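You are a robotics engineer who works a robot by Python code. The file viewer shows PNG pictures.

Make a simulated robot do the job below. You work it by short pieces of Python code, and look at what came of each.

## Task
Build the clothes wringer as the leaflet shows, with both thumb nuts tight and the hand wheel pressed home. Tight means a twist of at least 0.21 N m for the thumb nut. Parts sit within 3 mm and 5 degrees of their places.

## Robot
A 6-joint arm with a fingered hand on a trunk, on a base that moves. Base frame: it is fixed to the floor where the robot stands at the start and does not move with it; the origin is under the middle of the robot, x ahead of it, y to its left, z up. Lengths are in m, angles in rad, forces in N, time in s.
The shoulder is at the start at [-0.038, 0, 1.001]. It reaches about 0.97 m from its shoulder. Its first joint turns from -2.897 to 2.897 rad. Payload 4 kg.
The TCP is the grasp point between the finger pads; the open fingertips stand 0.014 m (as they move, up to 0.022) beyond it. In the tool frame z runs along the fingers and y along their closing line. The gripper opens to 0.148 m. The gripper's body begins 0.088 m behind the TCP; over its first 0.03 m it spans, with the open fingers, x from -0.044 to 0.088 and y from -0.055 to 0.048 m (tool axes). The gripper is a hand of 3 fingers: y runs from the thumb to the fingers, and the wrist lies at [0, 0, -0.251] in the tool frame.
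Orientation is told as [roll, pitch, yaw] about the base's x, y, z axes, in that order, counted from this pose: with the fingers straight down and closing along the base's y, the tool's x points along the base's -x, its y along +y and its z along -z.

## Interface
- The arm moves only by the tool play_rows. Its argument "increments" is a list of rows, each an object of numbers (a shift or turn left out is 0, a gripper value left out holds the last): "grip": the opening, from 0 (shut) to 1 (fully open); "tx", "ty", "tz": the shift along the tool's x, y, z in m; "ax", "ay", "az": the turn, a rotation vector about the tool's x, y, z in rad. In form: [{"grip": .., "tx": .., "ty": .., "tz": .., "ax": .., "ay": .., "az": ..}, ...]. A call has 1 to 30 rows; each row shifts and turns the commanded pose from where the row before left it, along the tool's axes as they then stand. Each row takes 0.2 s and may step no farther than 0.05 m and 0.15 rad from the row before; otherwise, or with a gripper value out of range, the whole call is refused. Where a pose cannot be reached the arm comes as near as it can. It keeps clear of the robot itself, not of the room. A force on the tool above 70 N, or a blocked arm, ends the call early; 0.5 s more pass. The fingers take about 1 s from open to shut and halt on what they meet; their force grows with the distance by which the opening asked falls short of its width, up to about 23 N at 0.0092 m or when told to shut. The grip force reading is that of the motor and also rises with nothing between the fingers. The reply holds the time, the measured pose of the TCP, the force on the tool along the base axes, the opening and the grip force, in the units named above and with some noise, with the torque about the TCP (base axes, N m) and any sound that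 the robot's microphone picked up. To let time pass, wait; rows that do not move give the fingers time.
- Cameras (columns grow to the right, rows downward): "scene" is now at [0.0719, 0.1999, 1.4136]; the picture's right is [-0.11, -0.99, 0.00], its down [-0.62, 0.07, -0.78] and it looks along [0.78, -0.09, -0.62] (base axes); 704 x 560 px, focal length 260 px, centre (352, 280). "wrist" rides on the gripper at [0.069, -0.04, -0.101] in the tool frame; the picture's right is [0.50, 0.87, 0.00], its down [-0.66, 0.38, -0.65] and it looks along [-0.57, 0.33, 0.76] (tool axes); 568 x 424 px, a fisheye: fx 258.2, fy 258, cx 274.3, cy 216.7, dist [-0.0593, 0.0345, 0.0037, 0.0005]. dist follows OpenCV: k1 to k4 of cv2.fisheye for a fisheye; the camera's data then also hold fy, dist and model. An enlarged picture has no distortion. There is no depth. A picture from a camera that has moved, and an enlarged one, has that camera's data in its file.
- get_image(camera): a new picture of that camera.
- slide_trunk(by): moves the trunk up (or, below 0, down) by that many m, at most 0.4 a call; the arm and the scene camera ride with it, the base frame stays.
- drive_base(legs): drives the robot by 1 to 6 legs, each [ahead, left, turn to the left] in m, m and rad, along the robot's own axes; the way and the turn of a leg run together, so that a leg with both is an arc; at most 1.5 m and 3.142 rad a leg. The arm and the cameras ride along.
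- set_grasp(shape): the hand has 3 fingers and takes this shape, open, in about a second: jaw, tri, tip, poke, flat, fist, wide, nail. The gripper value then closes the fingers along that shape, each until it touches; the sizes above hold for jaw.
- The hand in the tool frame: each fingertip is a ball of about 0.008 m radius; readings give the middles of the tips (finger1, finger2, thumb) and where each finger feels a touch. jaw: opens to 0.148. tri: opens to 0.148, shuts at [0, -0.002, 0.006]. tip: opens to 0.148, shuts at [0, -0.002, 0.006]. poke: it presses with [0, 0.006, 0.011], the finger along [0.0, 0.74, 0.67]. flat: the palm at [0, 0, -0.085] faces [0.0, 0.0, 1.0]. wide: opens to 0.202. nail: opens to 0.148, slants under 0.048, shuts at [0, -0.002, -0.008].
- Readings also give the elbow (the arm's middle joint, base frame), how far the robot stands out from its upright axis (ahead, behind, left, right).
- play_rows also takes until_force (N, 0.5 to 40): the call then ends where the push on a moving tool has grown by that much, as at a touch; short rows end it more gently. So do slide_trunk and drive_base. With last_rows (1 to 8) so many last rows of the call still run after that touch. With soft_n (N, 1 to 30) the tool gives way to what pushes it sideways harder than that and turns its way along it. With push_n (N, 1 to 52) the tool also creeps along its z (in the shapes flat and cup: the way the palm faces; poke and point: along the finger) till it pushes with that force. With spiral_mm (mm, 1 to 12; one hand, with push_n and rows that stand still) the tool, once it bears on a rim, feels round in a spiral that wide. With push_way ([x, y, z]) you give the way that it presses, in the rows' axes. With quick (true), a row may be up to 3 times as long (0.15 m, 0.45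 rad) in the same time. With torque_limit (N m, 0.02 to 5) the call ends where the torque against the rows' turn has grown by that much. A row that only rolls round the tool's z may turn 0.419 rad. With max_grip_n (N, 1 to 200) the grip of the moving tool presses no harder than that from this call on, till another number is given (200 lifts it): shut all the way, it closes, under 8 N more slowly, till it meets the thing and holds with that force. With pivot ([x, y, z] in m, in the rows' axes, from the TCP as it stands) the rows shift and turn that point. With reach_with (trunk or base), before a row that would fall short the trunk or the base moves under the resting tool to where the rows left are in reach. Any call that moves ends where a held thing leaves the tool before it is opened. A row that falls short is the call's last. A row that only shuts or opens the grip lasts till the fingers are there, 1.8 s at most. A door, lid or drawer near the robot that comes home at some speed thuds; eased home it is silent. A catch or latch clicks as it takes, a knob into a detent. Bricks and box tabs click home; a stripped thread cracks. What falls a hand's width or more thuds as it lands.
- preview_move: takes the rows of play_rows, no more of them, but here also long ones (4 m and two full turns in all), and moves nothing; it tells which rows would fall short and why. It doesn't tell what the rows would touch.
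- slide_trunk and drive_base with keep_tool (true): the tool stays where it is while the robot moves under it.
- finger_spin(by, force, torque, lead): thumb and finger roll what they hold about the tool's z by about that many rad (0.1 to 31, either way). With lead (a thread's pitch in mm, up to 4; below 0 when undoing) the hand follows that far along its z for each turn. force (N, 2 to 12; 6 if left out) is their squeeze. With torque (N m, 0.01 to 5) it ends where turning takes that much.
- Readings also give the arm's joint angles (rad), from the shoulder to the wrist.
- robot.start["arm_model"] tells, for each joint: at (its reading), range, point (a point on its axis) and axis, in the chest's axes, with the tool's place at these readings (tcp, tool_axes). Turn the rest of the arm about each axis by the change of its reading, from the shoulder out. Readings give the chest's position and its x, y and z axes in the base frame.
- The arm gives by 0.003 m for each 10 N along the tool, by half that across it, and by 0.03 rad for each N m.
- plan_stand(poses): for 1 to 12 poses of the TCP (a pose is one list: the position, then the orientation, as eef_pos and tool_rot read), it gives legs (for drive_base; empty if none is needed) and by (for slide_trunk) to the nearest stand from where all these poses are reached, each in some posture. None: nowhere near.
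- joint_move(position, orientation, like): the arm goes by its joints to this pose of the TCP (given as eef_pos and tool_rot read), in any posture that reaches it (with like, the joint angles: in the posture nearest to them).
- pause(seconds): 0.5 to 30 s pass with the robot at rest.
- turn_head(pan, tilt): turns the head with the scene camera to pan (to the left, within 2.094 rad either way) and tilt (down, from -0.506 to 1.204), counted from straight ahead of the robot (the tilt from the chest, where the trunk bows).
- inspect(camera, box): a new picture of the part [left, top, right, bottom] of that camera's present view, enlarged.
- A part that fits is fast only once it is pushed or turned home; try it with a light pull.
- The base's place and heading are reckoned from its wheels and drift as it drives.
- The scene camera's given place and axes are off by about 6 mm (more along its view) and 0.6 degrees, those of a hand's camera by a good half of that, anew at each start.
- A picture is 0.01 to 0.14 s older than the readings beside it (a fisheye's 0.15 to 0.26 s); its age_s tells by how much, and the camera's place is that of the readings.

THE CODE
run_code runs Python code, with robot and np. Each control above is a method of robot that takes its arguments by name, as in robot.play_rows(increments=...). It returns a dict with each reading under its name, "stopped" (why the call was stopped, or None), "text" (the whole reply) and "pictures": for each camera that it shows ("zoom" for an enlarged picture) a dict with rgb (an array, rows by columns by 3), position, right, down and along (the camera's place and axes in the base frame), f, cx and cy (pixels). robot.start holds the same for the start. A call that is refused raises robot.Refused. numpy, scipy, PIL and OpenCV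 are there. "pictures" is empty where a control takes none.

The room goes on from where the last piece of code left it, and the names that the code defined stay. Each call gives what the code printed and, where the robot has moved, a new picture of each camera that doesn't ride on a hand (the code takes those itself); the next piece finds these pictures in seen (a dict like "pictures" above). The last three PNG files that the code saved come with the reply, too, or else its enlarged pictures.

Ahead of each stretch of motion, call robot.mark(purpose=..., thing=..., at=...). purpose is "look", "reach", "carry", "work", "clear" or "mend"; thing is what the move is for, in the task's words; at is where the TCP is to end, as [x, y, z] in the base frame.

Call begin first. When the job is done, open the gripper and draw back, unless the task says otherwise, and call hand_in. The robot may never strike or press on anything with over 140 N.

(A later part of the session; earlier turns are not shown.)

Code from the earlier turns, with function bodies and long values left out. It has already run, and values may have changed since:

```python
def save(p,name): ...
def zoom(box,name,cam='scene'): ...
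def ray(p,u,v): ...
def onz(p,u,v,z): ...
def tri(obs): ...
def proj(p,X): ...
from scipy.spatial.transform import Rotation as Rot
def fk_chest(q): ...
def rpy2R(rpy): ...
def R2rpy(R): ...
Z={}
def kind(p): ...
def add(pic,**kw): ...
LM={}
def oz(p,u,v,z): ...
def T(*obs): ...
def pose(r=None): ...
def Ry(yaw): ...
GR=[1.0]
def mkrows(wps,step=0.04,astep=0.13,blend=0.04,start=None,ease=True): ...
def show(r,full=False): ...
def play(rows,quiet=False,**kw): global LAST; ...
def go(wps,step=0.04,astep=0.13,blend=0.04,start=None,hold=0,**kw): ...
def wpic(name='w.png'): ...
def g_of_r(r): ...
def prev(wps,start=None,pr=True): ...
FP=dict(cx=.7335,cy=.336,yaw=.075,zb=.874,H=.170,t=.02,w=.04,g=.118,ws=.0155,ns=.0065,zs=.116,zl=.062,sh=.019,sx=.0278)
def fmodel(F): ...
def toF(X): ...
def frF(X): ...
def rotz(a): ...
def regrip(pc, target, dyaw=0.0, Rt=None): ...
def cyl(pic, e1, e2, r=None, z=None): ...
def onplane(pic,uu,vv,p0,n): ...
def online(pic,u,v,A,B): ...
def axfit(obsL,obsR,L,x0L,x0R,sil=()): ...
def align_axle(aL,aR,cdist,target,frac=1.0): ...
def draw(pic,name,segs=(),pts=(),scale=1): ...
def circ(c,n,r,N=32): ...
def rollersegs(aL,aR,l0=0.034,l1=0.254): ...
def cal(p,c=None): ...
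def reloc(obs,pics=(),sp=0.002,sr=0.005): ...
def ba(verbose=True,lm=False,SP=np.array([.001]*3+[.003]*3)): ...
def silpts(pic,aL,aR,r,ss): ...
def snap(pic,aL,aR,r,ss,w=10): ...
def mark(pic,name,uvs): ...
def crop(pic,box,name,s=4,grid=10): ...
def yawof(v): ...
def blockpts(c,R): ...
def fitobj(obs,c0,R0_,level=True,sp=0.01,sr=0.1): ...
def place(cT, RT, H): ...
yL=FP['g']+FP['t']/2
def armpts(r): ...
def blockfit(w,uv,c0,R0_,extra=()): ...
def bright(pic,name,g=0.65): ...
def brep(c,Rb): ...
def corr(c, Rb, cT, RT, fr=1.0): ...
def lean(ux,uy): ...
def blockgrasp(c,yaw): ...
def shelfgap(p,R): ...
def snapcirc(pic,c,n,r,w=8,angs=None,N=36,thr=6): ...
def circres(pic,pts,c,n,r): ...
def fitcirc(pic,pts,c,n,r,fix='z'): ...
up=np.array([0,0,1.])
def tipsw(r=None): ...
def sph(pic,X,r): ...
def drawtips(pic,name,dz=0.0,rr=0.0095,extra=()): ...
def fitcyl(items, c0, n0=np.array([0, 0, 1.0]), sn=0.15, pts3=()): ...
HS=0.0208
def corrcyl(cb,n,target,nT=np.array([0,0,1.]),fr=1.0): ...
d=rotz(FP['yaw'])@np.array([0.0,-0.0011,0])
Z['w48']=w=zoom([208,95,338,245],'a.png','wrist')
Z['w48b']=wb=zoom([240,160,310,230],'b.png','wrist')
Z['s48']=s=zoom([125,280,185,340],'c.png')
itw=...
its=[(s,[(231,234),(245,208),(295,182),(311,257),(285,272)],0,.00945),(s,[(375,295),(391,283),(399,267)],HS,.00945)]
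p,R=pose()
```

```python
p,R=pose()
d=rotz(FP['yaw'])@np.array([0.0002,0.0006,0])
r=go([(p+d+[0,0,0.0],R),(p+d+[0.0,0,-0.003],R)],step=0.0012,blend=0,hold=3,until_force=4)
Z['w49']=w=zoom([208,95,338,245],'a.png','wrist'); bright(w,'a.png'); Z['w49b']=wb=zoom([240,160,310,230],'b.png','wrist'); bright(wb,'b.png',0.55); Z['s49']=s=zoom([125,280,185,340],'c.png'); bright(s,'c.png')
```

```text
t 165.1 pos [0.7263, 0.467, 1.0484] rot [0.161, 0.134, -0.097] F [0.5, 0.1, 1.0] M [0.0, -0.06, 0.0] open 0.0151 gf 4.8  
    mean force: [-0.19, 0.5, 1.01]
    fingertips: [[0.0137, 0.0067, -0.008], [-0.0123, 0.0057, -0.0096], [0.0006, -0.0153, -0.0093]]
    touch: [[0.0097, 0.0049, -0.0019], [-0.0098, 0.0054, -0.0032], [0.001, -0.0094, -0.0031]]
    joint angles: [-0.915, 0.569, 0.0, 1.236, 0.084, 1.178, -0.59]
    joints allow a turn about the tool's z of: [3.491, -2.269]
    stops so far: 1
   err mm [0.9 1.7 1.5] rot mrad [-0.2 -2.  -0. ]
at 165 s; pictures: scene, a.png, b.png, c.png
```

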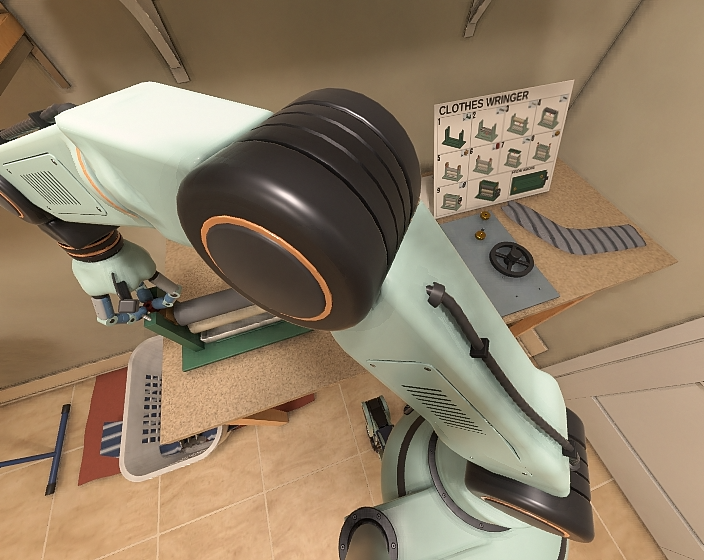

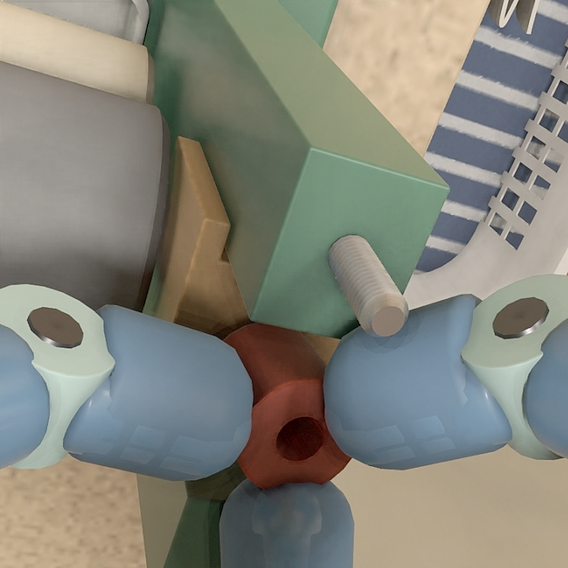

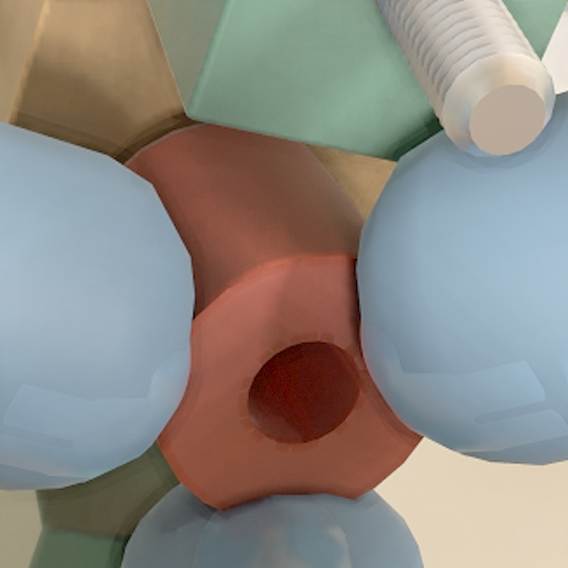

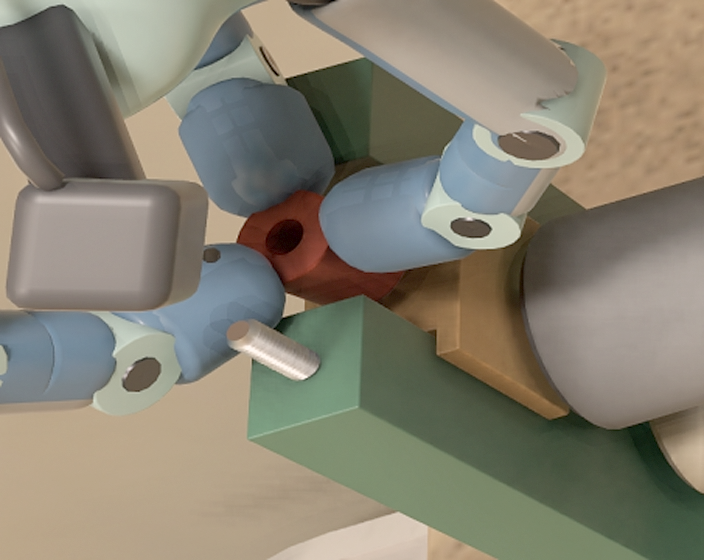

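```python
D=reloc([('L_if',w,311,148),('L_of',w,449,188),('L_ib',w,250,320),('studL',w,388,320),('L_ib',wb,187,118),('studL',wb,508,119)])
reloc([('L_of',s,248,438),('L_if',s,359,406),('L_ib',s,363,296),('studL',s,240,330)],sp=0.001,sr=0.003)
itw=[(wb,[(124,163),(158,138),(195,125)],HS,.00945),(wb,[(194,318),(228,288),(272,263),(315,255),(356,258),(158,444),(180,486),(218,510),(354,499),(396,470),(423,436)],0,.00945),(wb,[(248,401),(263,363),(307,342),(345,352),(359,383),(342,421),(295,443),(260,431)],0,.0036)]
its=[(s,[(237,243),(250,217),(300,191),(317,266),(291,281)],0,.00945),(s,[(382,299),(397,286),(404,272)],HS,.00945)]
p,R=pose()
for it,p3 in ((itw,()),(itw+its,[(s,284,237,0)])):
    c,n=fitcyl(it,p,pts3=p3,sn=0.5); print(toF(c).round(4),toF(c-n*HS).round(4),(rotz(-FP['yaw'])@n).round(3),R.T@(c-p))
print([toF(t).round(4) for t in tipsw()])
```

```text
reloc [-2.1 -1.3  2.5 -3.8 10.1  0.8] [ 0.5 -1.2  1.1 -0.1  0.2  0.6 -0.5  0.4  1.   0.9 -1.4 -0.6]
reloc [ 0.1  0.2 -0.   0.5  0.1 -0.5] [-0.   0.4 -0.6  0.4 -0.2 -2.   0.8  1.1]
cyl sd [ 0.2  0.2  0.4 12.1 12.4] rms 0.42
[-0.0018  0.13    0.1778] [0.001  0.1289 0.1572] [-0.133  0.058  0.989] [0.00033716 0.00030238 0.00105989]
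cyl sd [ 0.2  0.2  0.4 11.6 12. ] rms 0.58
[-0.0018  0.13    0.1778] [0.001  0.1288 0.1573] [-0.136  0.057  0.989] [0.0003651  0.00029039 0.00103389]
[array([-0.0128,  0.1368,  0.1895]), array([0.0126, 0.1313, 0.1874]), array([-0.0039,  0.1131,  0.1855])]
at 165 s; pictures: none, as the robot has not moved
```

```python
p,R=pose()
d=rotz(FP['yaw'])@np.array([0.0014,-0.0005,-0.0008])
r=go([(p+d,R)],hold=1)
robot.mark(purpose='clear',thing='second red spring',at=(p+[0,-0.005,0.04]).tolist())
r=play([{'grip':0.18},{'tz':-0.003},{},{}],max_grip_n=200)
Z['w50']=w=zoom([208,105,338,255],'a.png','wrist'); bright(w,'a.png'); Z['s50']=s=zoom([125,280,185,340],'c.png'); bright(s,'c.png')
```

```text
t 165.6 pos [0.7259, 0.4665, 1.0464] rot [0.161, 0.134, -0.097] F [-0.8, 1.3, 2.8] M [-0.01, -0.01, 0.01] open 0.0152 gf 5.2  
    fingertips: [[0.0138, 0.0057, -0.0086], [-0.012, 0.0069, -0.0088], [0.0006, -0.0153, -0.0093]]
    touch: [[0.0096, 0.0053, -0.0017], [-0.0099, 0.0057, -0.0029], [0.001, -0.01, -0.0023]]
    joint angles: [-0.913, 0.569, 0.0, 1.234, 0.084, 1.178, -0.592]
    joints allow a turn about the tool's z of: [3.491, -2.269]
    stops so far: 1
   err mm [-1.8 -0.1 -1.2] rot mrad [0. 0. 0.]
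t 167.3 pos [0.7276, 0.465, 1.0485] rot [0.161, 0.136, -0.097] F [-0.1, -0.5, 0.5] M [0.02, 0.0, 0.0] open 0.0271 gf 0.1  
    mean force: [0.16, -0.29, 0.15]
    fingertips: [[0.0194, 0.0097, -0.0087], [-0.0171, 0.0101, -0.0098], [-0.0007, -0.0205, -0.0092]]
    joint angles: [-0.911, 0.569, 0.0, 1.229, 0.086, 1.185, -0.593]
    joints allow a turn about the tool's z of: [3.491, -2.269]
    stops so far: 1
at 167 s; pictures: scene, a.png, c.png
```

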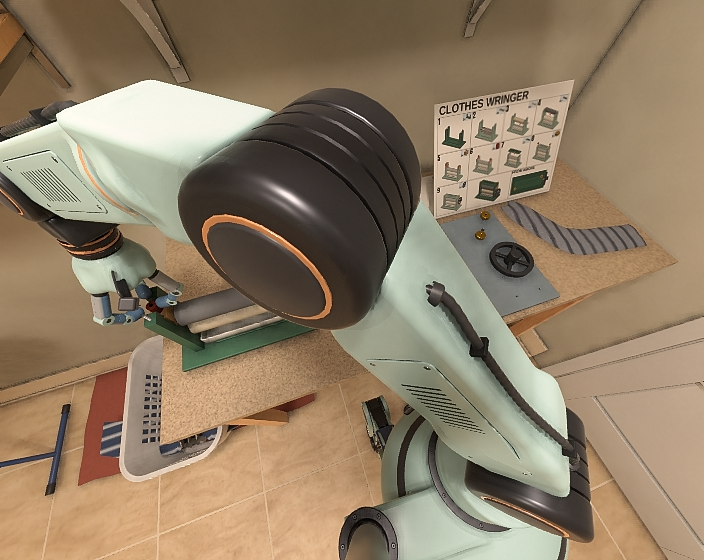

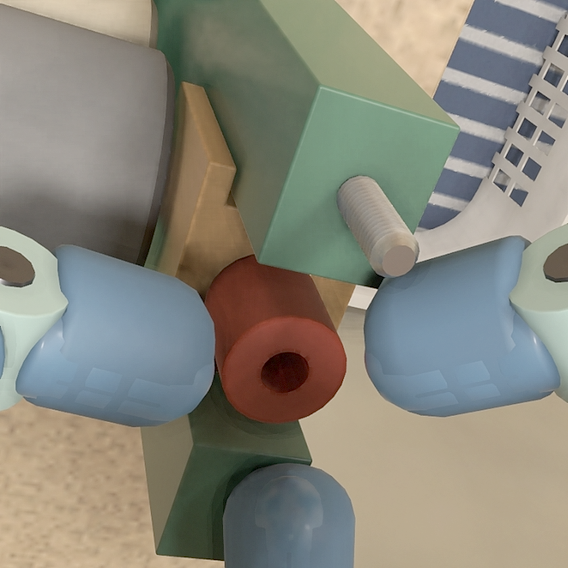

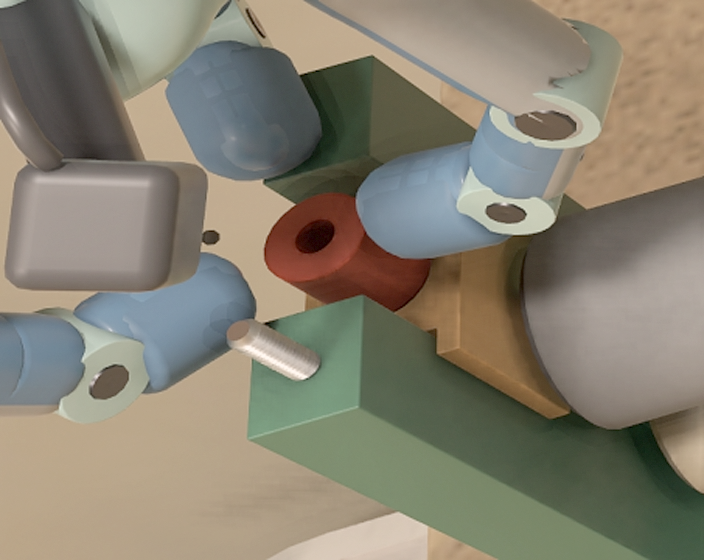

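```python
D=reloc([('L_if',w,320,86),('L_of',w,460,128),('L_ib',w,256,263),('studL',w,398,260),('LB_ib',w,156,555),('LB_if',w,193,441),('LB_of',w,311,461)])
c0=oz(w,285,372,FP['zb']+0.1725); pts=snapcirc(w,c0,up,0.00945,w=6); cs,_=fitcirc(w,pts,c0,up,0.00945,'r'); print('spring top',toF(cs))
w=Z['w13b']; c0=LM['hL']; pts=snapcirc(w,c0,up,0.0038,w=5); print('hole',fitcirc(w,pts,c0,up,0.0038))
k1=crop(Z['w1top'],(120,275,370,420),'a.png',4); k2=crop(Z['roll'],(115,95,395,220),'b.png',4); k3=crop(Z['r2'],(20,0,260,200),'c.png',4)
```

```text
reloc [-0.3 -0.3  0.6 -3.2  4.4 -3.6] [ 0.  -0.6 -0.   0.1  1.7 -0.1 -1.7 -0.4 -0.8 -0.6  1.1  2.7 -0.1 -0.9]
spring top [0.000188   0.12838261 0.17248878]
hole (array([0.80785301, 0.03998091, 0.88407514]), np.float64(0.00389957637833224))
at 167 s; pictures: a.png, b.png, c.png
```

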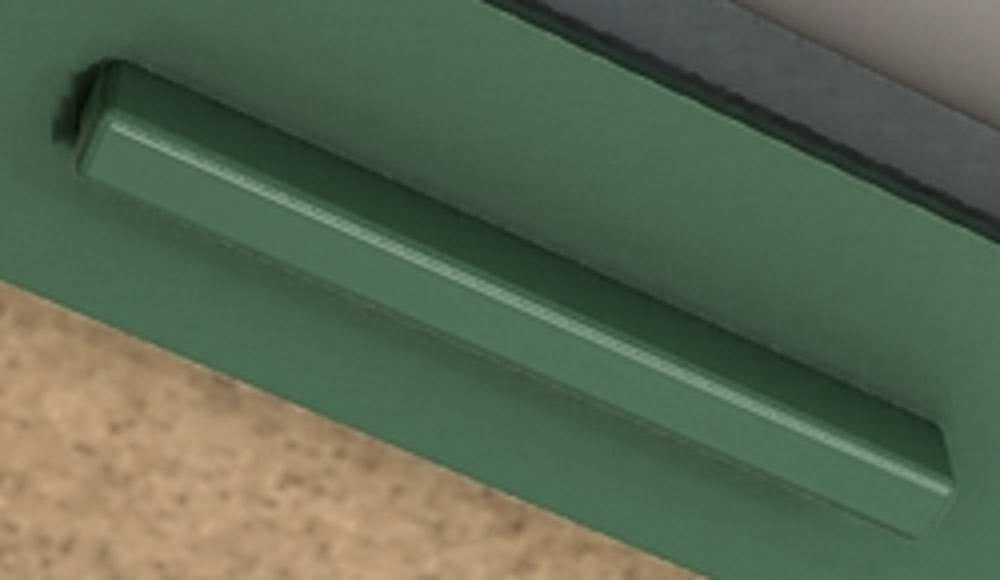

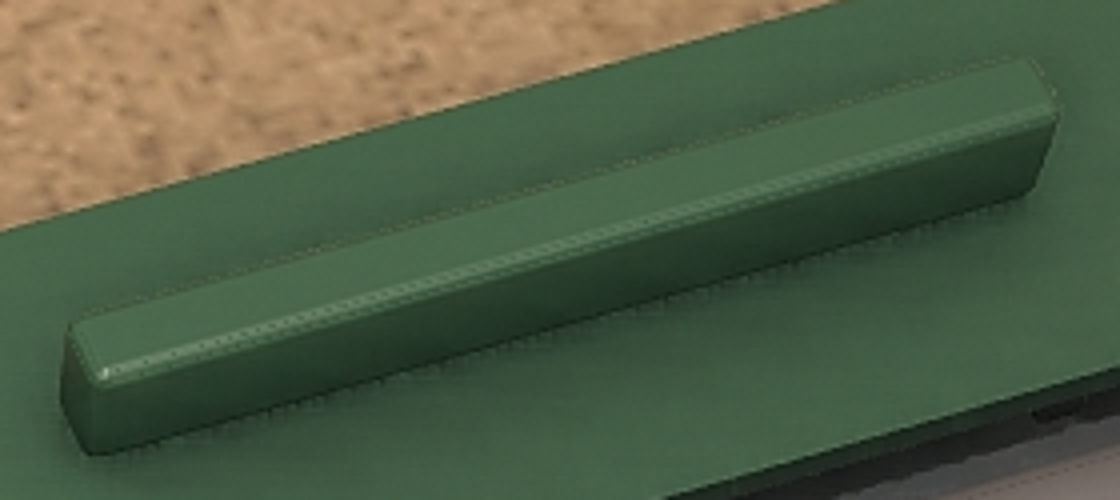

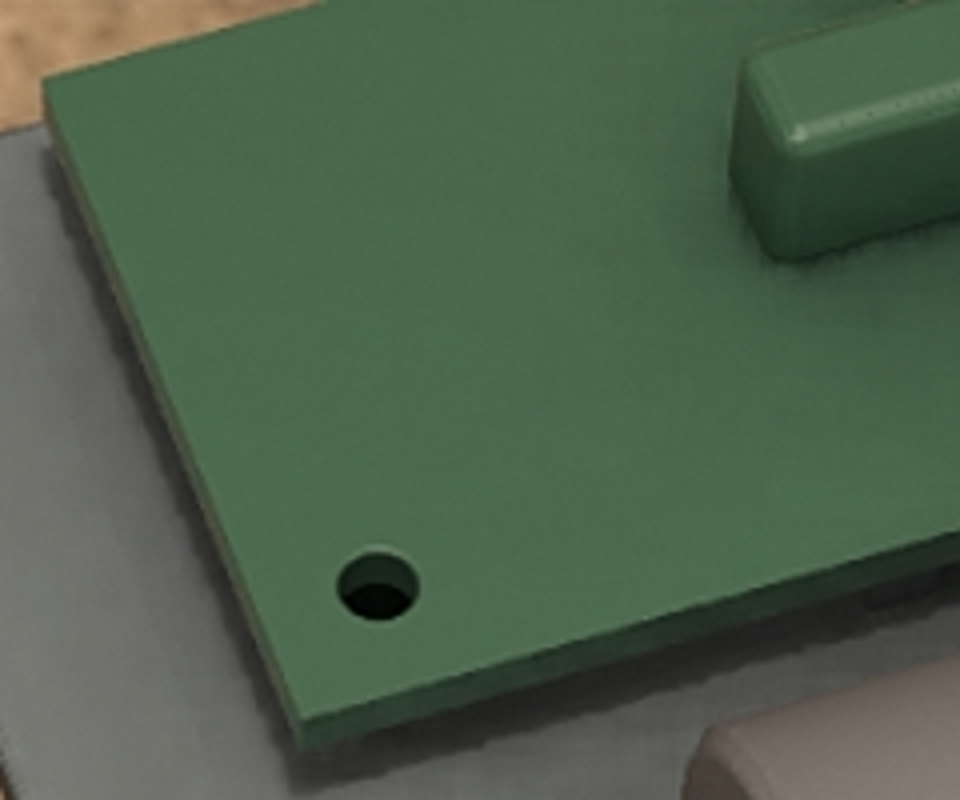

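```python
for nm,o in dict(NL=[k1(953,490),k2(100,380)],NR=[k1(110,115),k2(1058,115)],FL=[k1(915,540),k2(68,322)],FR=[k1(76,170),k2(1032,56)],NLb=[k1(940,422),k2(92,458)],NRb=[k1(108,56),k2(1034,195)]).items(): print(nm,T(*o)[0].round(4))
zt_=LM['hL'][2]
A=oz(*k3(305,720),zt_); print('FL',A,'BL',oz(*k3(42,78),zt_),'hole',oz(*k3(378,585),zt_))
print('thick',online(*k3(305,752),A,A-[0,0,1]))
pc0=(LM['hL']+LM['hR'])/2; dd=LM['hL']-LM['hR']; pyaw=np.arctan2(-dd[0],dd[1])-np.arctan2(0.0281,0.1287); print(pc0,pyaw,np.linalg.norm(dd))
for X in (A,LM['tBL'],LM['tBR'],LM['hL'],LM['hR']): print((rotz(-pyaw)@(X-pc0)).round(4))
```

```text
NL [ 0.8343 -0.0079  0.9043]
NR [ 0.8441 -0.1648  0.9046]
FL [ 0.8465 -0.0068  0.9031]
FR [ 0.8552 -0.1652  0.9051]
NLb [ 0.8334 -0.008   0.8845]
NRb [ 0.8445 -0.1663  0.8841]
FL [0.79527077 0.05119004 0.88407514] BL [0.87533274 0.05662012 0.88407514] hole [0.80820251 0.040323   0.88407514]
thick 0.005855949102919088
[ 0.84465279 -0.08599029  0.88406966] 0.06711690034801229 0.2627041717850247
[-0.0401  0.1402  0.    ]
[0.0387 0.1398 0.0005]
[ 0.0391 -0.1398  0.0005]
[-0.028   0.1283  0.    ]
[ 0.028  -0.1283 -0.    ]
at 167 s; pictures: none, as the robot has not moved
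```

```python
p,R=pose()
r=go([(p+[0.003,-0.004,0.03],R),(p+[0.01,-0.10,0.06],Ry(-0.45))],blend=0.015)
r=robot.set_grasp(shape='jaw'); LAST=r; GR[0]=1.0
Rg=Ry(-np.pi/2+pyaw); pg=pc0+0.001*Rg[:,1]; pg[2]=0.9025
robot.mark(purpose='reach',thing='top plate',at=pg.tolist())
wp=[([0.78,0.12,1.10],Ry(-1.0),0.7),([pg[0]-0.01,pg[1]+0.02,1.01],Rg,0.45),(pg+[0,0,0.04],Rg,0.45)]
prev(wp)
r=go(wp,blend=0.07,step=0.042,hold=3)
W51=wpic(); Z['w51a']=zoom([230,40,420,290],'a.png','wrist'); bright(Z['w51a'],'a.png'); Z['s51']=zoom([135,240,335,375],'b.png')
```

```text
t 168.9 pos [0.7387, 0.365, 1.1094] rot [0.0, -0.001, -0.447] F [0.0, -0.7, 0.8] M [-0.02, 0.0, 0.01] open 0.0268 gf 0.0  
    fingertips: [[0.0194, 0.0097, -0.0087], [-0.0171, 0.0101, -0.0098], [-0.0003, -0.0208, -0.0076]]
    joint angles: [-0.888, 0.365, 0.0, 1.372, -0.124, 1.309, -0.213]
    joints allow a turn about the tool's z of: [3.142, -2.793]
    stops so far: 1
   err mm [1.1 0.  0.9] rot mrad [-0.4 -0.9  3. ]
every row is in reach
t 173.4 pos [0.8409, -0.0836, 0.938] rot [0.001, 0.002, -1.509] F [0.1, -0.6, 0.0] M [0.01, 0.01, -0.02] open 0.0661 gf 0.1  
    mean force: [0.15, -0.17, -0.02]
    fingertips: [[0.0364, 0.0211, 0.0059], [-0.0352, 0.0204, 0.0052], [-0.0002, -0.0407, 0.0056]]
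    joint angles: [0.105, 0.335, 0.0, 1.876, 0.023, 0.773, -0.188]
    joints allow a turn about the tool's z of: [3.142, -2.793]
    stops so far: 1
   err mm [-4.8  2.3 -4.5] rot mrad [ 2.1 -0.9 -5.3]
at 173 s; pictures: scene, w.png, a.png, b.png
```

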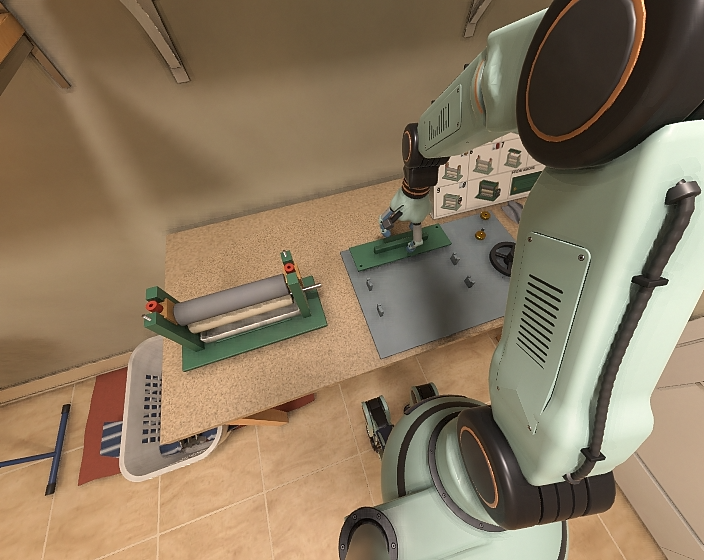

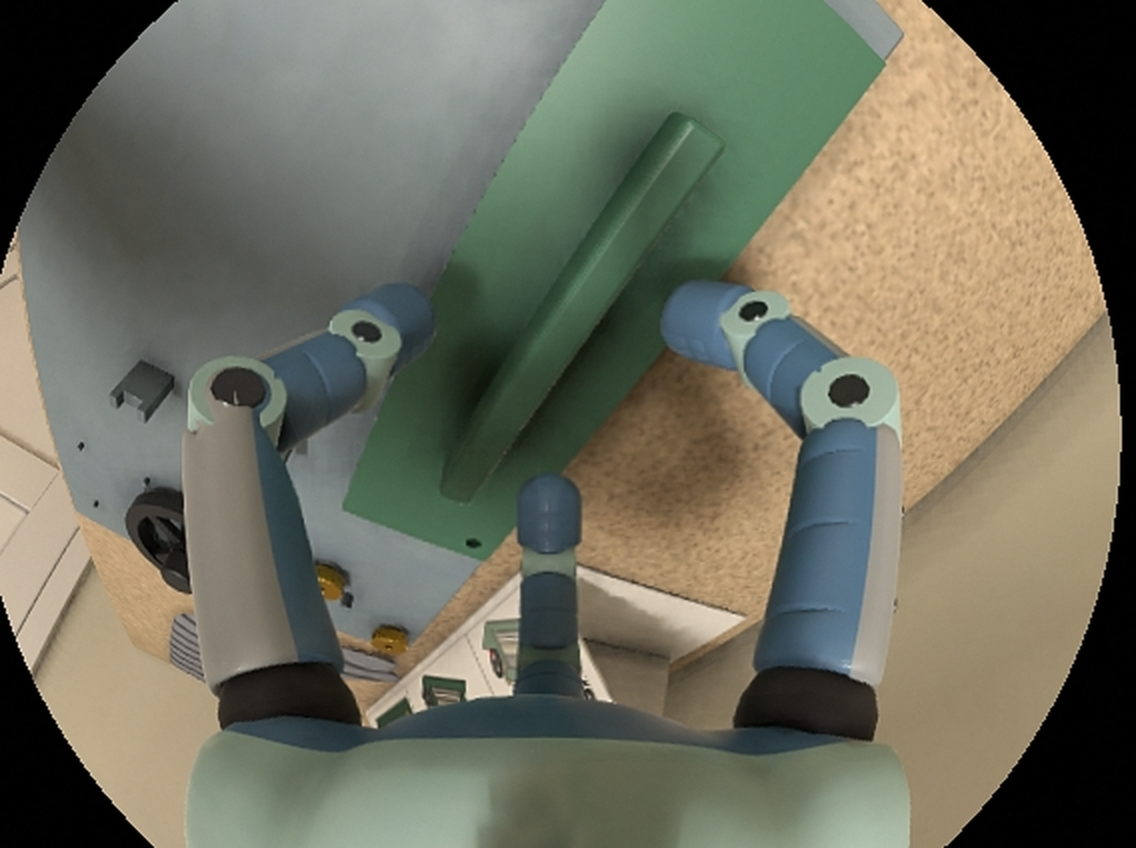

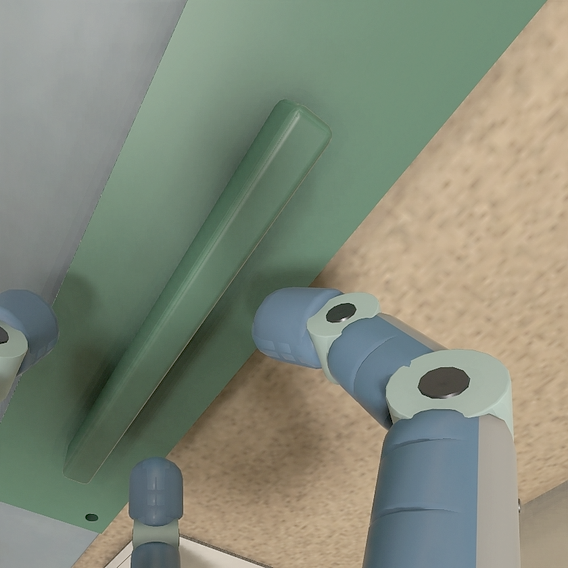

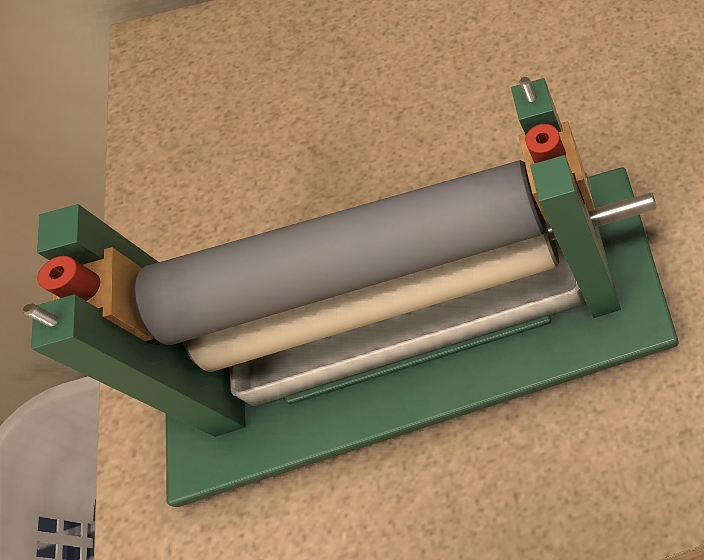

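```python
w=Z['w51a']; PL=dict(a=0.0395,b=0.14,hx=0.028,hy=0.1284,t=0.006)
cP,RP=fitobj([((0.028,-0.1284,0),w,91,517),((0.0395,-0.14,0),w,103,533),((0.0395,0.14,0),W51,885/2,63/2),((-0.0395,-0.14,0),W51,342/2,509/2),((0.006,0.079,0.0203),w,331,133)],pc0,rotz(pyaw))
py=Rot.from_matrix(RP).as_euler('xyz')[2]; Rg=Ry(-np.pi/2+py); pg=cP+0.002*Rg[:,1]; pg[2]=cP[2]+0.0185; print(pg)
r=go([(pg+[0,0,0.012],Rg),(pg,Rg)],step=0.014,blend=0,hold=1)
r=play([{'grip':0.0}],max_grip_n=16); r=play([{},{}])
```

```text
fit [ 0.8444 -0.0845  0.8862] [-0.0001 -0.0001  0.0676] sd [0.3 0.2 0.5 1.9 2.  2.2] res [ 1.   0.1 -1.5 -0.2 -0.1 -0.6  0.6  0.2  0.2  0.2]
[ 0.84638681 -0.08439872  0.90470146]
t 174.7 pos [0.8486, -0.0873, 0.9054] rot [0.001, 0.0, -1.496] F [-0.4, -0.6, 0.1] M [-0.03, 0.01, -0.01] open 0.0661 gf 0.1  
    fingertips: [[0.0364, 0.0211, 0.0059], [-0.0352, 0.0204, 0.0052], [-0.0002, -0.0407, 0.0056]]
    joint angles: [0.106, 0.41, 0.0, 1.868, 0.024, 0.71, -0.201]
    joints allow a turn about the tool's z of: [3.142, -2.793]
    stops so far: 1
   err mm [ 2.2 -2.9  0.7] rot mrad [ 0.1 -1.   7.2]
t 176.8 pos [0.8489, -0.0856, 0.9047] rot [0.0, -0.001, -1.501] F [1.0, 1.0, -0.4] M [0.02, -0.01, -0.02] open 0.014 gf 0.0  
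    mean force: [0.03, 0.12, 0.11]
    fingertips: [[0.0105, 0.0074, 0.0074], [-0.0142, 0.0088, 0.0072], [-0.0001, -0.0189, 0.0074]]
    touch: [[0.0104, 0.0013, 0.0069], [-0.0138, 0.0015, 0.0083], [0.0002, -0.0128, 0.0075]]
    joint angles: [0.106, 0.408, 0.0, 1.868, 0.024, 0.71, -0.201]
    joints allow a turn about the tool's z of: [3.142, -2.793]
    stops so far: 1
t 178.2 pos [0.8492, -0.0854, 0.9048] rot [-0.002, -0.001, -1.497] F [0.2, -0.2, 0.6] M [0.0, 0.07, 0.04] open 0.0138 gf 15.6  
    mean force: [0.92, 0.76, 0.24]
    fingertips: [[0.0032, 0.006, 0.0048], [-0.0077, 0.0075, 0.003], [0.0001, -0.0176, 0.0054]]
    touch: [[0.0006, 0.0036, 0.0042], [-0.0057, 0.0032, 0.0031], [-0.0004, -0.013, 0.0065]]
    joint angles: [0.106, 0.41, 0.0, 1.868, 0.024, 0.71, -0.201]
    joints allow a turn about the tool's z of: [3.142, -2.793]
    stops so far: 1
at 178 s; pictures: scene
```

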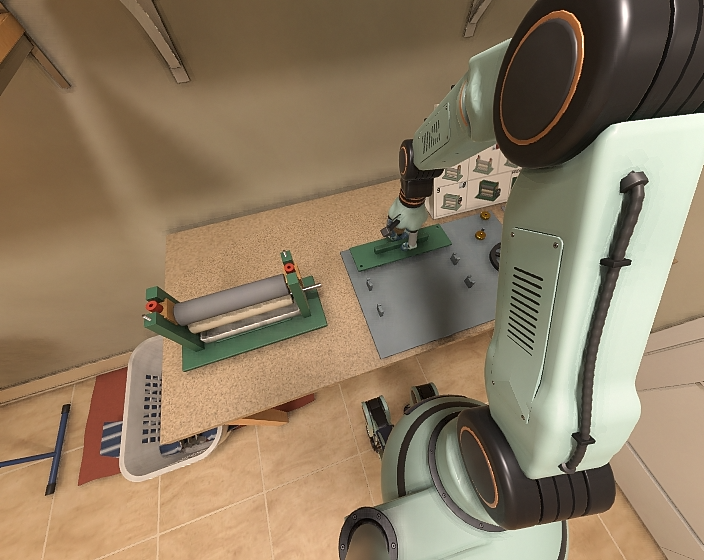

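```python
robot.mark(purpose='carry',thing='top plate',at=frF([0.005,0,0.197]).tolist())
p,R=pose()
r=go([(p+[0,0,0.03],R)],step=0.01,hold=3)
W52=wpic(); Z['s52']=zoom([335,200,465,290],'b.png')
```

```text
t 180.1 pos [0.8506, -0.0869, 0.9373] rot [-0.001, -0.001, -1.497] F [0.6, 0.0, -4.4] M [0.0, -0.03, 0.01] open 0.0129 gf 16.4  
    mean force: [0.28, 0.28, -4.66]
    fingertips: [[0.0025, 0.005, 0.0047], [-0.009, 0.0055, 0.0031], [0.0004, -0.0195, 0.0063]]
    touch: [[0.0021, 0.0002, 0.0055], [-0.0066, 0.0022, 0.0053], [-0.0002, -0.0139, 0.0059]]
    joint angles: [0.108, 0.354, 0.0, 1.85, 0.023, 0.782, -0.201]
    joints allow a turn about the tool's z of: [3.142, -2.793]
    stops so far: 1
   err mm [ 1.4 -1.5  2.5] rot mrad [ 0.1 -1.   0. ]
at 180 s; pictures: scene, w.png, b.png
```

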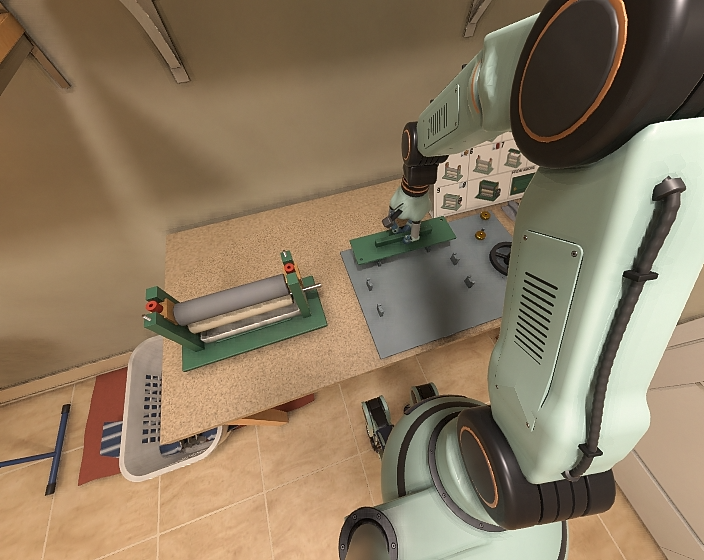

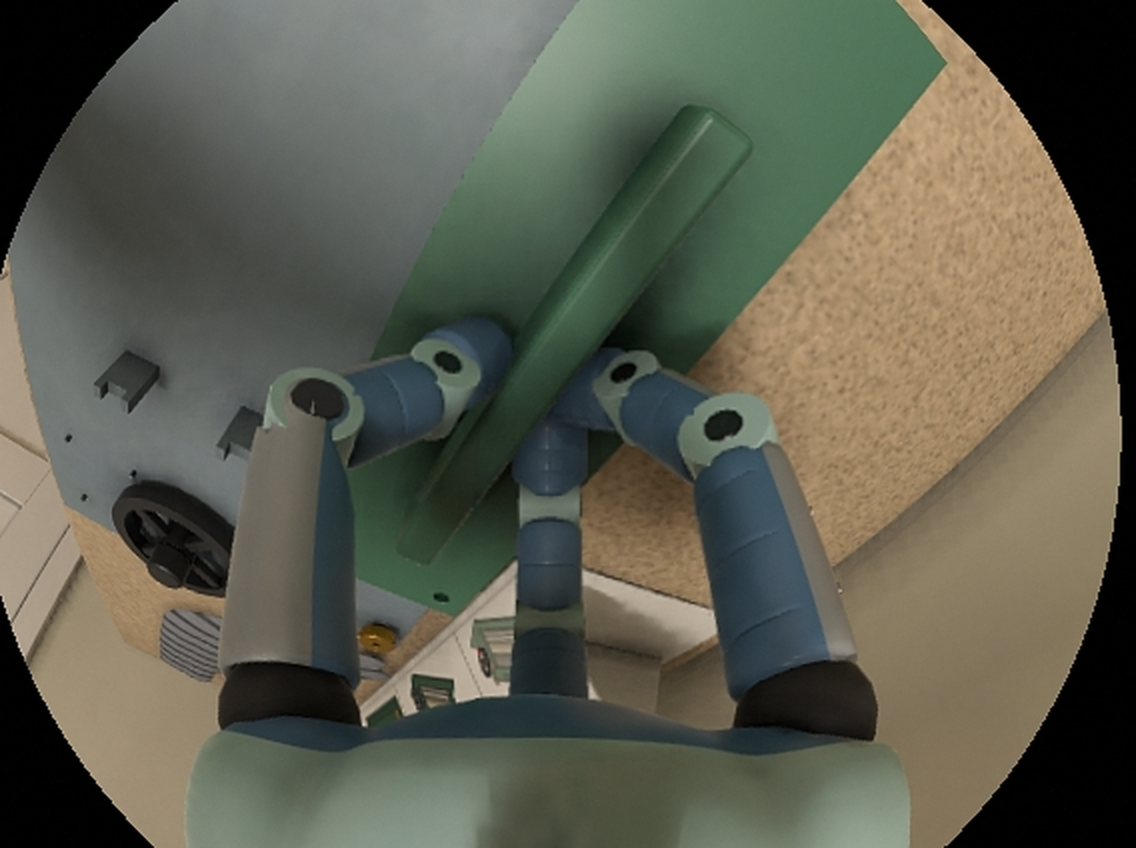

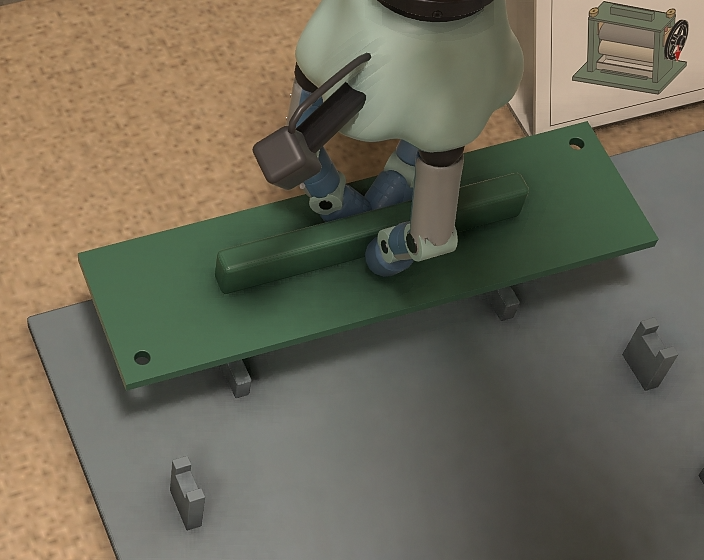

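```python
s=Z['s52']; a_,b_=PL['a'],PL['b']
cP,RP=fitobj([((0.028,-0.1284,0),W52,441/2,597/2),((a_,b_,0),W52,946/2,63/2),((0.006,0.079,0.0203),W52,753/2,146/2),((-0.028,0.1284,0),s,142,358),((0.028,-0.1284,0),s,576,143),((a_,b_,0),s,78,254),((-a_,b_,0),s,127,385),((-a_,-b_,0),s,657,240),((a_,-b_,0),s,586,122)],cP+[0,0,.03],RP,level=False)
p,R=pose(); HP=(R.T@(cP-p),R.T@RP); print(HP[0])
pt,Rt=place(frF([0,0,0.19+0.006+0.014]),rotz(FP['yaw']),HP); print(pt,R2rpy(Rt))
wp=[([0.83,-0.075,1.04],R),([0.78,0.04,1.125],),(pt+[0.005,-0.05,0.012],Rt),(pt,Rt)]
prev(wp)
r=go(wp,blend=0.07,step=0.03,hold=3)
W53=wpic(); Z['s53a']=zoom([115,270,195,350],'a.png'); Z['s53b']=zoom([245,225,325,305],'b.png')
```

```text
fit [ 0.8428 -0.0865  0.9168] [-0.0105 -0.0515  0.0449] sd [0.3 0.2 0.5 3.1 8.3 2. ] res [-0.4  0.2 -1.2 -0.9 -2.7  0.2 -0.6 -0.4 -0.2  0.4 -0.7 -0.9 -1.2 -1.3
 -0.5 -0.8  0.1 -0.3]
[ 0.00102205 -0.00768231  0.02051364]
[0.74569304 0.33754965 1.09971871] [-0.0521709   0.010945   -1.47124642]
every row is in reach
t 184.8 pos [0.7486, 0.3402, 1.1011] rot [-0.049, 0.014, -1.475] F [-0.5, -0.5, -4.4] M [-0.02, -0.03, -0.02] open 0.0124 gf 16.5  
    mean force: [-0.1, 0.03, -5.02]
    fingertips: [[0.0025, 0.005, 0.0047], [-0.0083, 0.0051, 0.004], [0.0004, -0.0195, 0.0063]]
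    touch: [[0.0012, 0.0016, 0.0064], [-0.0073, 0.0013, 0.0058], [-0.0003, -0.0133, 0.0054]]
    joint angles: [-0.819, 0.349, 0.0, 1.408, -0.073, 1.306, 0.735]
    joints allow a turn about the tool's z of: [2.269, -3.665]
    stops so far: 1
   err mm [2.9 2.7 1.4] rot mrad [ 3.3 -2.9 -3.8]
at 185 s; pictures: scene, w.png, a.png, b.png
```

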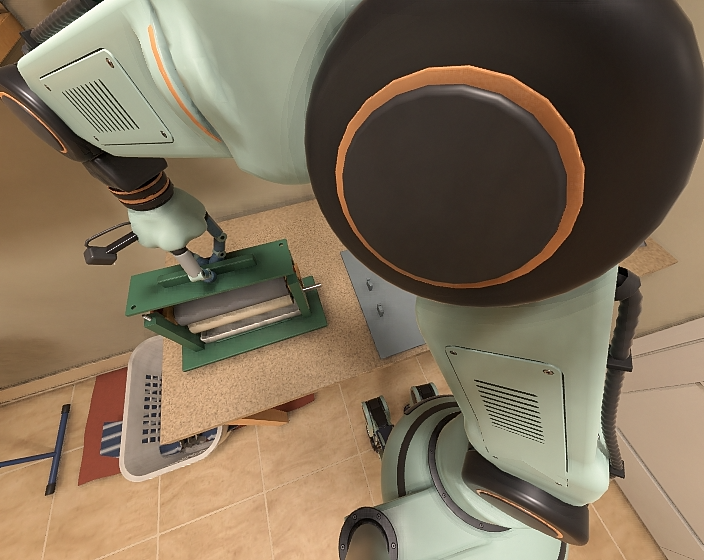

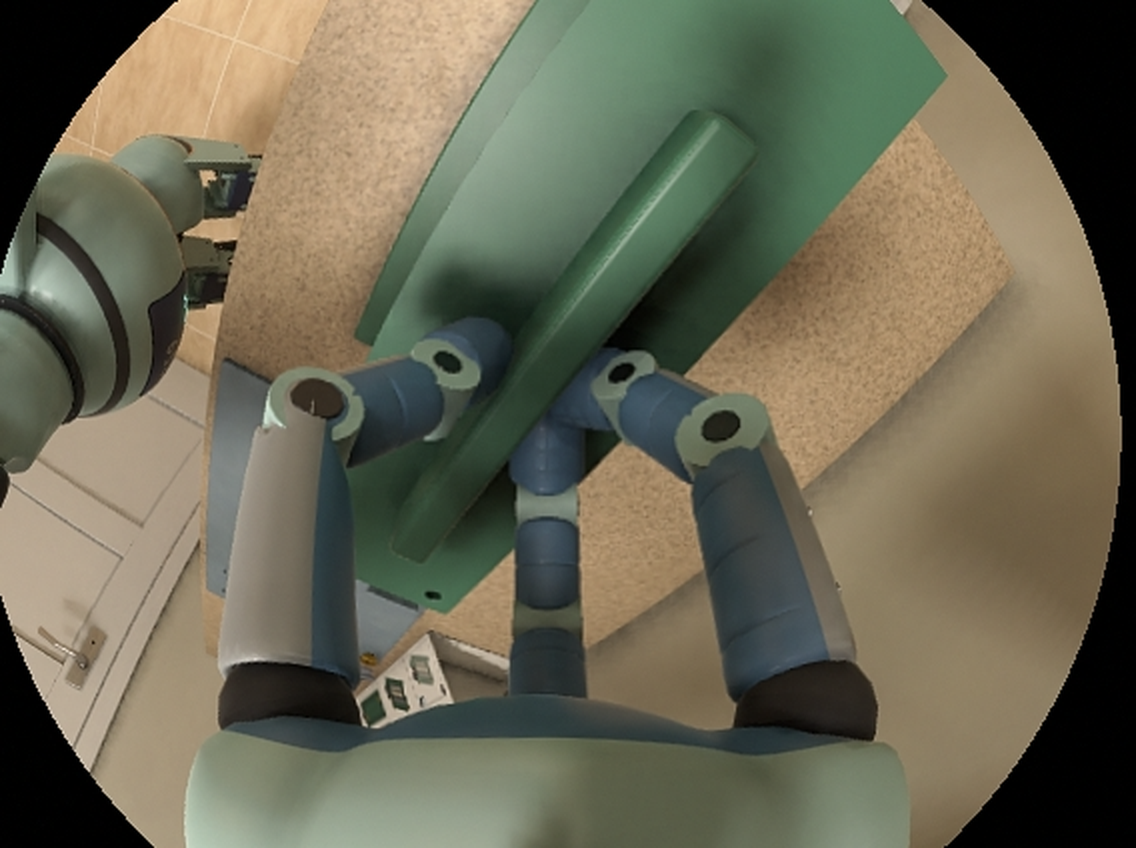

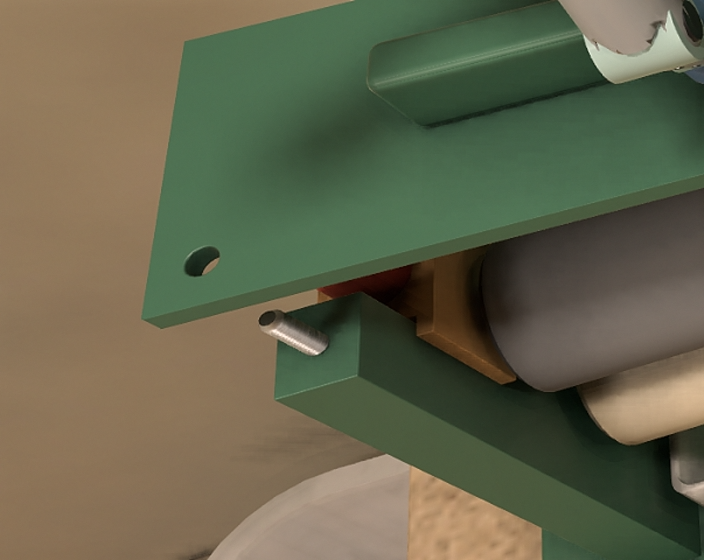

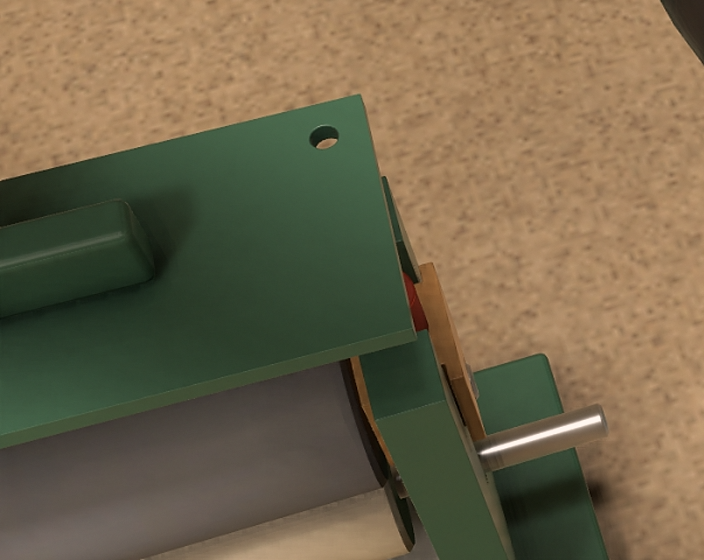

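```python
PL.update(hx=FP['sx'],hy=yL,a=0.0398,b=0.1403); a_,b_,hx,hy=PL['a'],PL['b'],PL['hx'],PL['hy']
Z['w53a']=w1=zoom([170,255,250,320],'a.png','wrist'); bright(w1,'a.png'); Z['w53b']=w2=zoom([335,15,485,125],'b.png','wrist'); bright(w2,'b.png'); Z['w53c']=w3=zoom([165,120,235,200],'c.png','wrist'); bright(w3,'c.png')
sa,sb=Z['s53a'],Z['s53b']
reloc([('L_of',sa,275,399),('L_if',sa,357,375),('L_ib',sa,360,292),('studL',sa,268,318),('R_if',sb,386,417),('R_of',sb,445,401),('RB_ob',sb,384,176)],sp=0.001,sr=0.003)
def plateobs(sa,sb,hl,hr,fl,bl,fr,br,flb=None,frb=None):
    o=[((-hx,hy,0),sa,*hl),((hx,-hy,0),sb,*hr),((-a_,b_,0),sa,*fl),((a_,b_,0),sa,*bl),((-a_,-b_,0),sb,*fr),((a_,-b_,0),sb,*br)]
    if flb: o.append(((-a_,b_,-0.006),sa,*flb))
    if frb: o.append(((-a_,-b_,-0.006),sb,*frb))
    return o
def prep(c,R):
    print('holeL bottom',toF(c+R@[-hx,hy,-0.006]).round(4),'holeR bottom',toF(c+R@[hx,-hy,-0.006]).round(4),'rpy',Rot.from_matrix(rotz(-FP['yaw'])@R).as_euler('xyz').round(4),'studs',toF(LM['studL']).round(4))
p,R=pose()
ob=plateobs(sa,sb,(202,261),(324,136),(142,319),(184,42),(414,329),(360,94),(161,329),(417,341))
cP,RP=fitobj(ob,p+R@HP[0],R@HP[1],level=False); prep(cP,RP)
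```

```text
reloc [-1.8  0.6  0.6  0.6  2.  -0. ] [-0.7  0.5  0.5  0.3  0.6 -1.2  1.   0.7 -8.   2.7  3.4 -1.8  3.  -1.3]
fit [0.7409 0.3407 1.0791] [-0.009   0.0095  0.0365] sd [0.4 0.2 0.5 3.  3.5 2.2] res [-1.1  0.7  1.2  0.7  0.4  0.2 -0.3 -0.7 -1.6 -0.6  0.2  0.1  0.9 -0.2
  0.4 -0.3]
holeL bottom [-0.0195  0.132   0.2026] holeR bottom [ 0.0278 -0.1272  0.2044] rpy [-0.009   0.0095 -0.0341] studs [-0.0281  0.1287  0.19  ]
at 185 s; pictures: a.png, b.png, c.png
```

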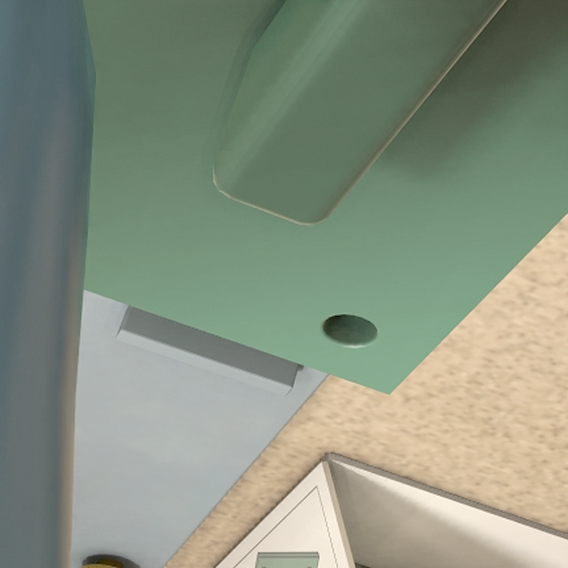

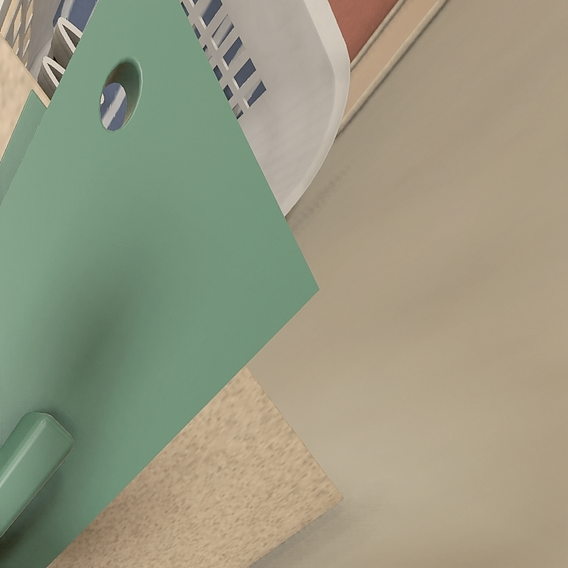

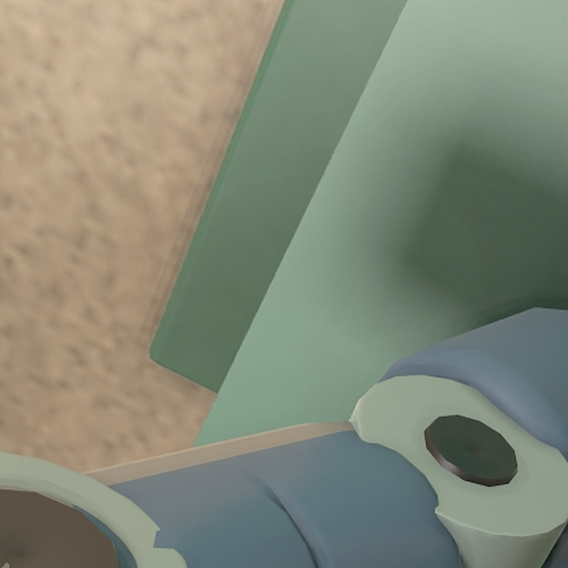

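```python
reloc([('L_of',sa,275,399),('L_if',sa,357,375),('L_ib',sa,360,292),('studL',sa,268,318),('R_of',sb,445,401),('RB_ob',sb,384,176)],sp=0.001,sr=0.003)
cP,RP=fitobj(ob,p+R@HP[0],R@HP[1],level=False); prep(cP,RP)
cW,RW=fitobj([((hx,-hy,0),w1,350,330),((a_,-b_,0),w1,389,394),((a_,b_,0),w2,319,290),((-hx,hy,0),w2,121,94),((0.006,0.079,0.0203),w2,75,438)],cP,RP,level=False); prep(cW,RW)
pt,Rt=corr(cP,RP,frF([0,0,0.19+0.006+0.0035]),rotz(FP['yaw']))
p,R=pose()
r=go([([pt[0],pt[1],p[2]-0.004],Rt),(pt,Rt)],step=0.004,astep=0.02,blend=0,hold=3)
Z['s54a']=zoom([115,270,195,350],'a.png'); Z['s54b']=zoom([245,225,325,305],'b.png'); Z['w54b']=w2=zoom([335,15,485,125],'c.png','wrist'); bright(w2,'c.png')
```

```text
reloc [ 0.3 -0.1 -0.2  0.1  0.2 -0.7] [-0.9  0.3 -0.1  0.2  0.2 -1.1  0.7  0.8 -0.1 -0.5  0.3  0.2]
fit [0.7402 0.3396 1.0804] [-0.0076  0.0096  0.038 ] sd [0.4 0.2 0.5 3.  3.5 2.2] res [-1.1  0.7  1.2  0.7  0.4  0.2 -0.4 -0.7 -1.6 -0.6  0.2  0.2  0.9 -0.2
  0.4 -0.3]
holeL bottom [-0.0205  0.1309  0.204 ] holeR bottom [ 0.0272 -0.1282  0.2055] rpy [-0.0076  0.0096 -0.0326] studs [-0.0281  0.1287  0.19  ]
fit [0.7402 0.3415 1.0803] [-0.0164  0.0055  0.0341] sd [0.1 0.2 0.2 1.8 4.7 0.8] res [-0.3  0.1 -0.2 -0.2 -0.7 -2.9  1.1  1.1  0.1  1.6]
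holeL bottom [-0.0198  0.1329  0.2027] holeR bottom [ 0.0268 -0.1264  0.2066] rpy [-0.0164  0.0055 -0.0365] studs [-0.0281  0.1287  0.19  ]
t 186.5 pos [0.7431, 0.3374, 1.0908] rot [-0.045, 0.021, -1.446] F [-0.5, -0.1, -4.9] M [0.0, -0.03, 0.0] open 0.0124 gf 15.9  
    mean force: [-0.01, 0.01, -4.72]
    fingertips: [[0.0025, 0.005, 0.0047], [-0.0083, 0.0051, 0.004], [0.0004, -0.0195, 0.0063]]
    touch: [[0.0018, 0.0013, 0.0063], [-0.0072, 0.0014, 0.0056], [0.0001, -0.014, 0.0062]]
    joint angles: [-0.819, 0.337, 0.0, 1.459, -0.073, 1.26, 0.707]
    joints allow a turn about the tool's z of: [2.269, -3.665]
    stops so far: 1
   err mm [-2.  -1.2  0.9] rot mrad [-0.8  6.  -3.6]
at 187 s; pictures: scene, a.png, b.png, c.png
```

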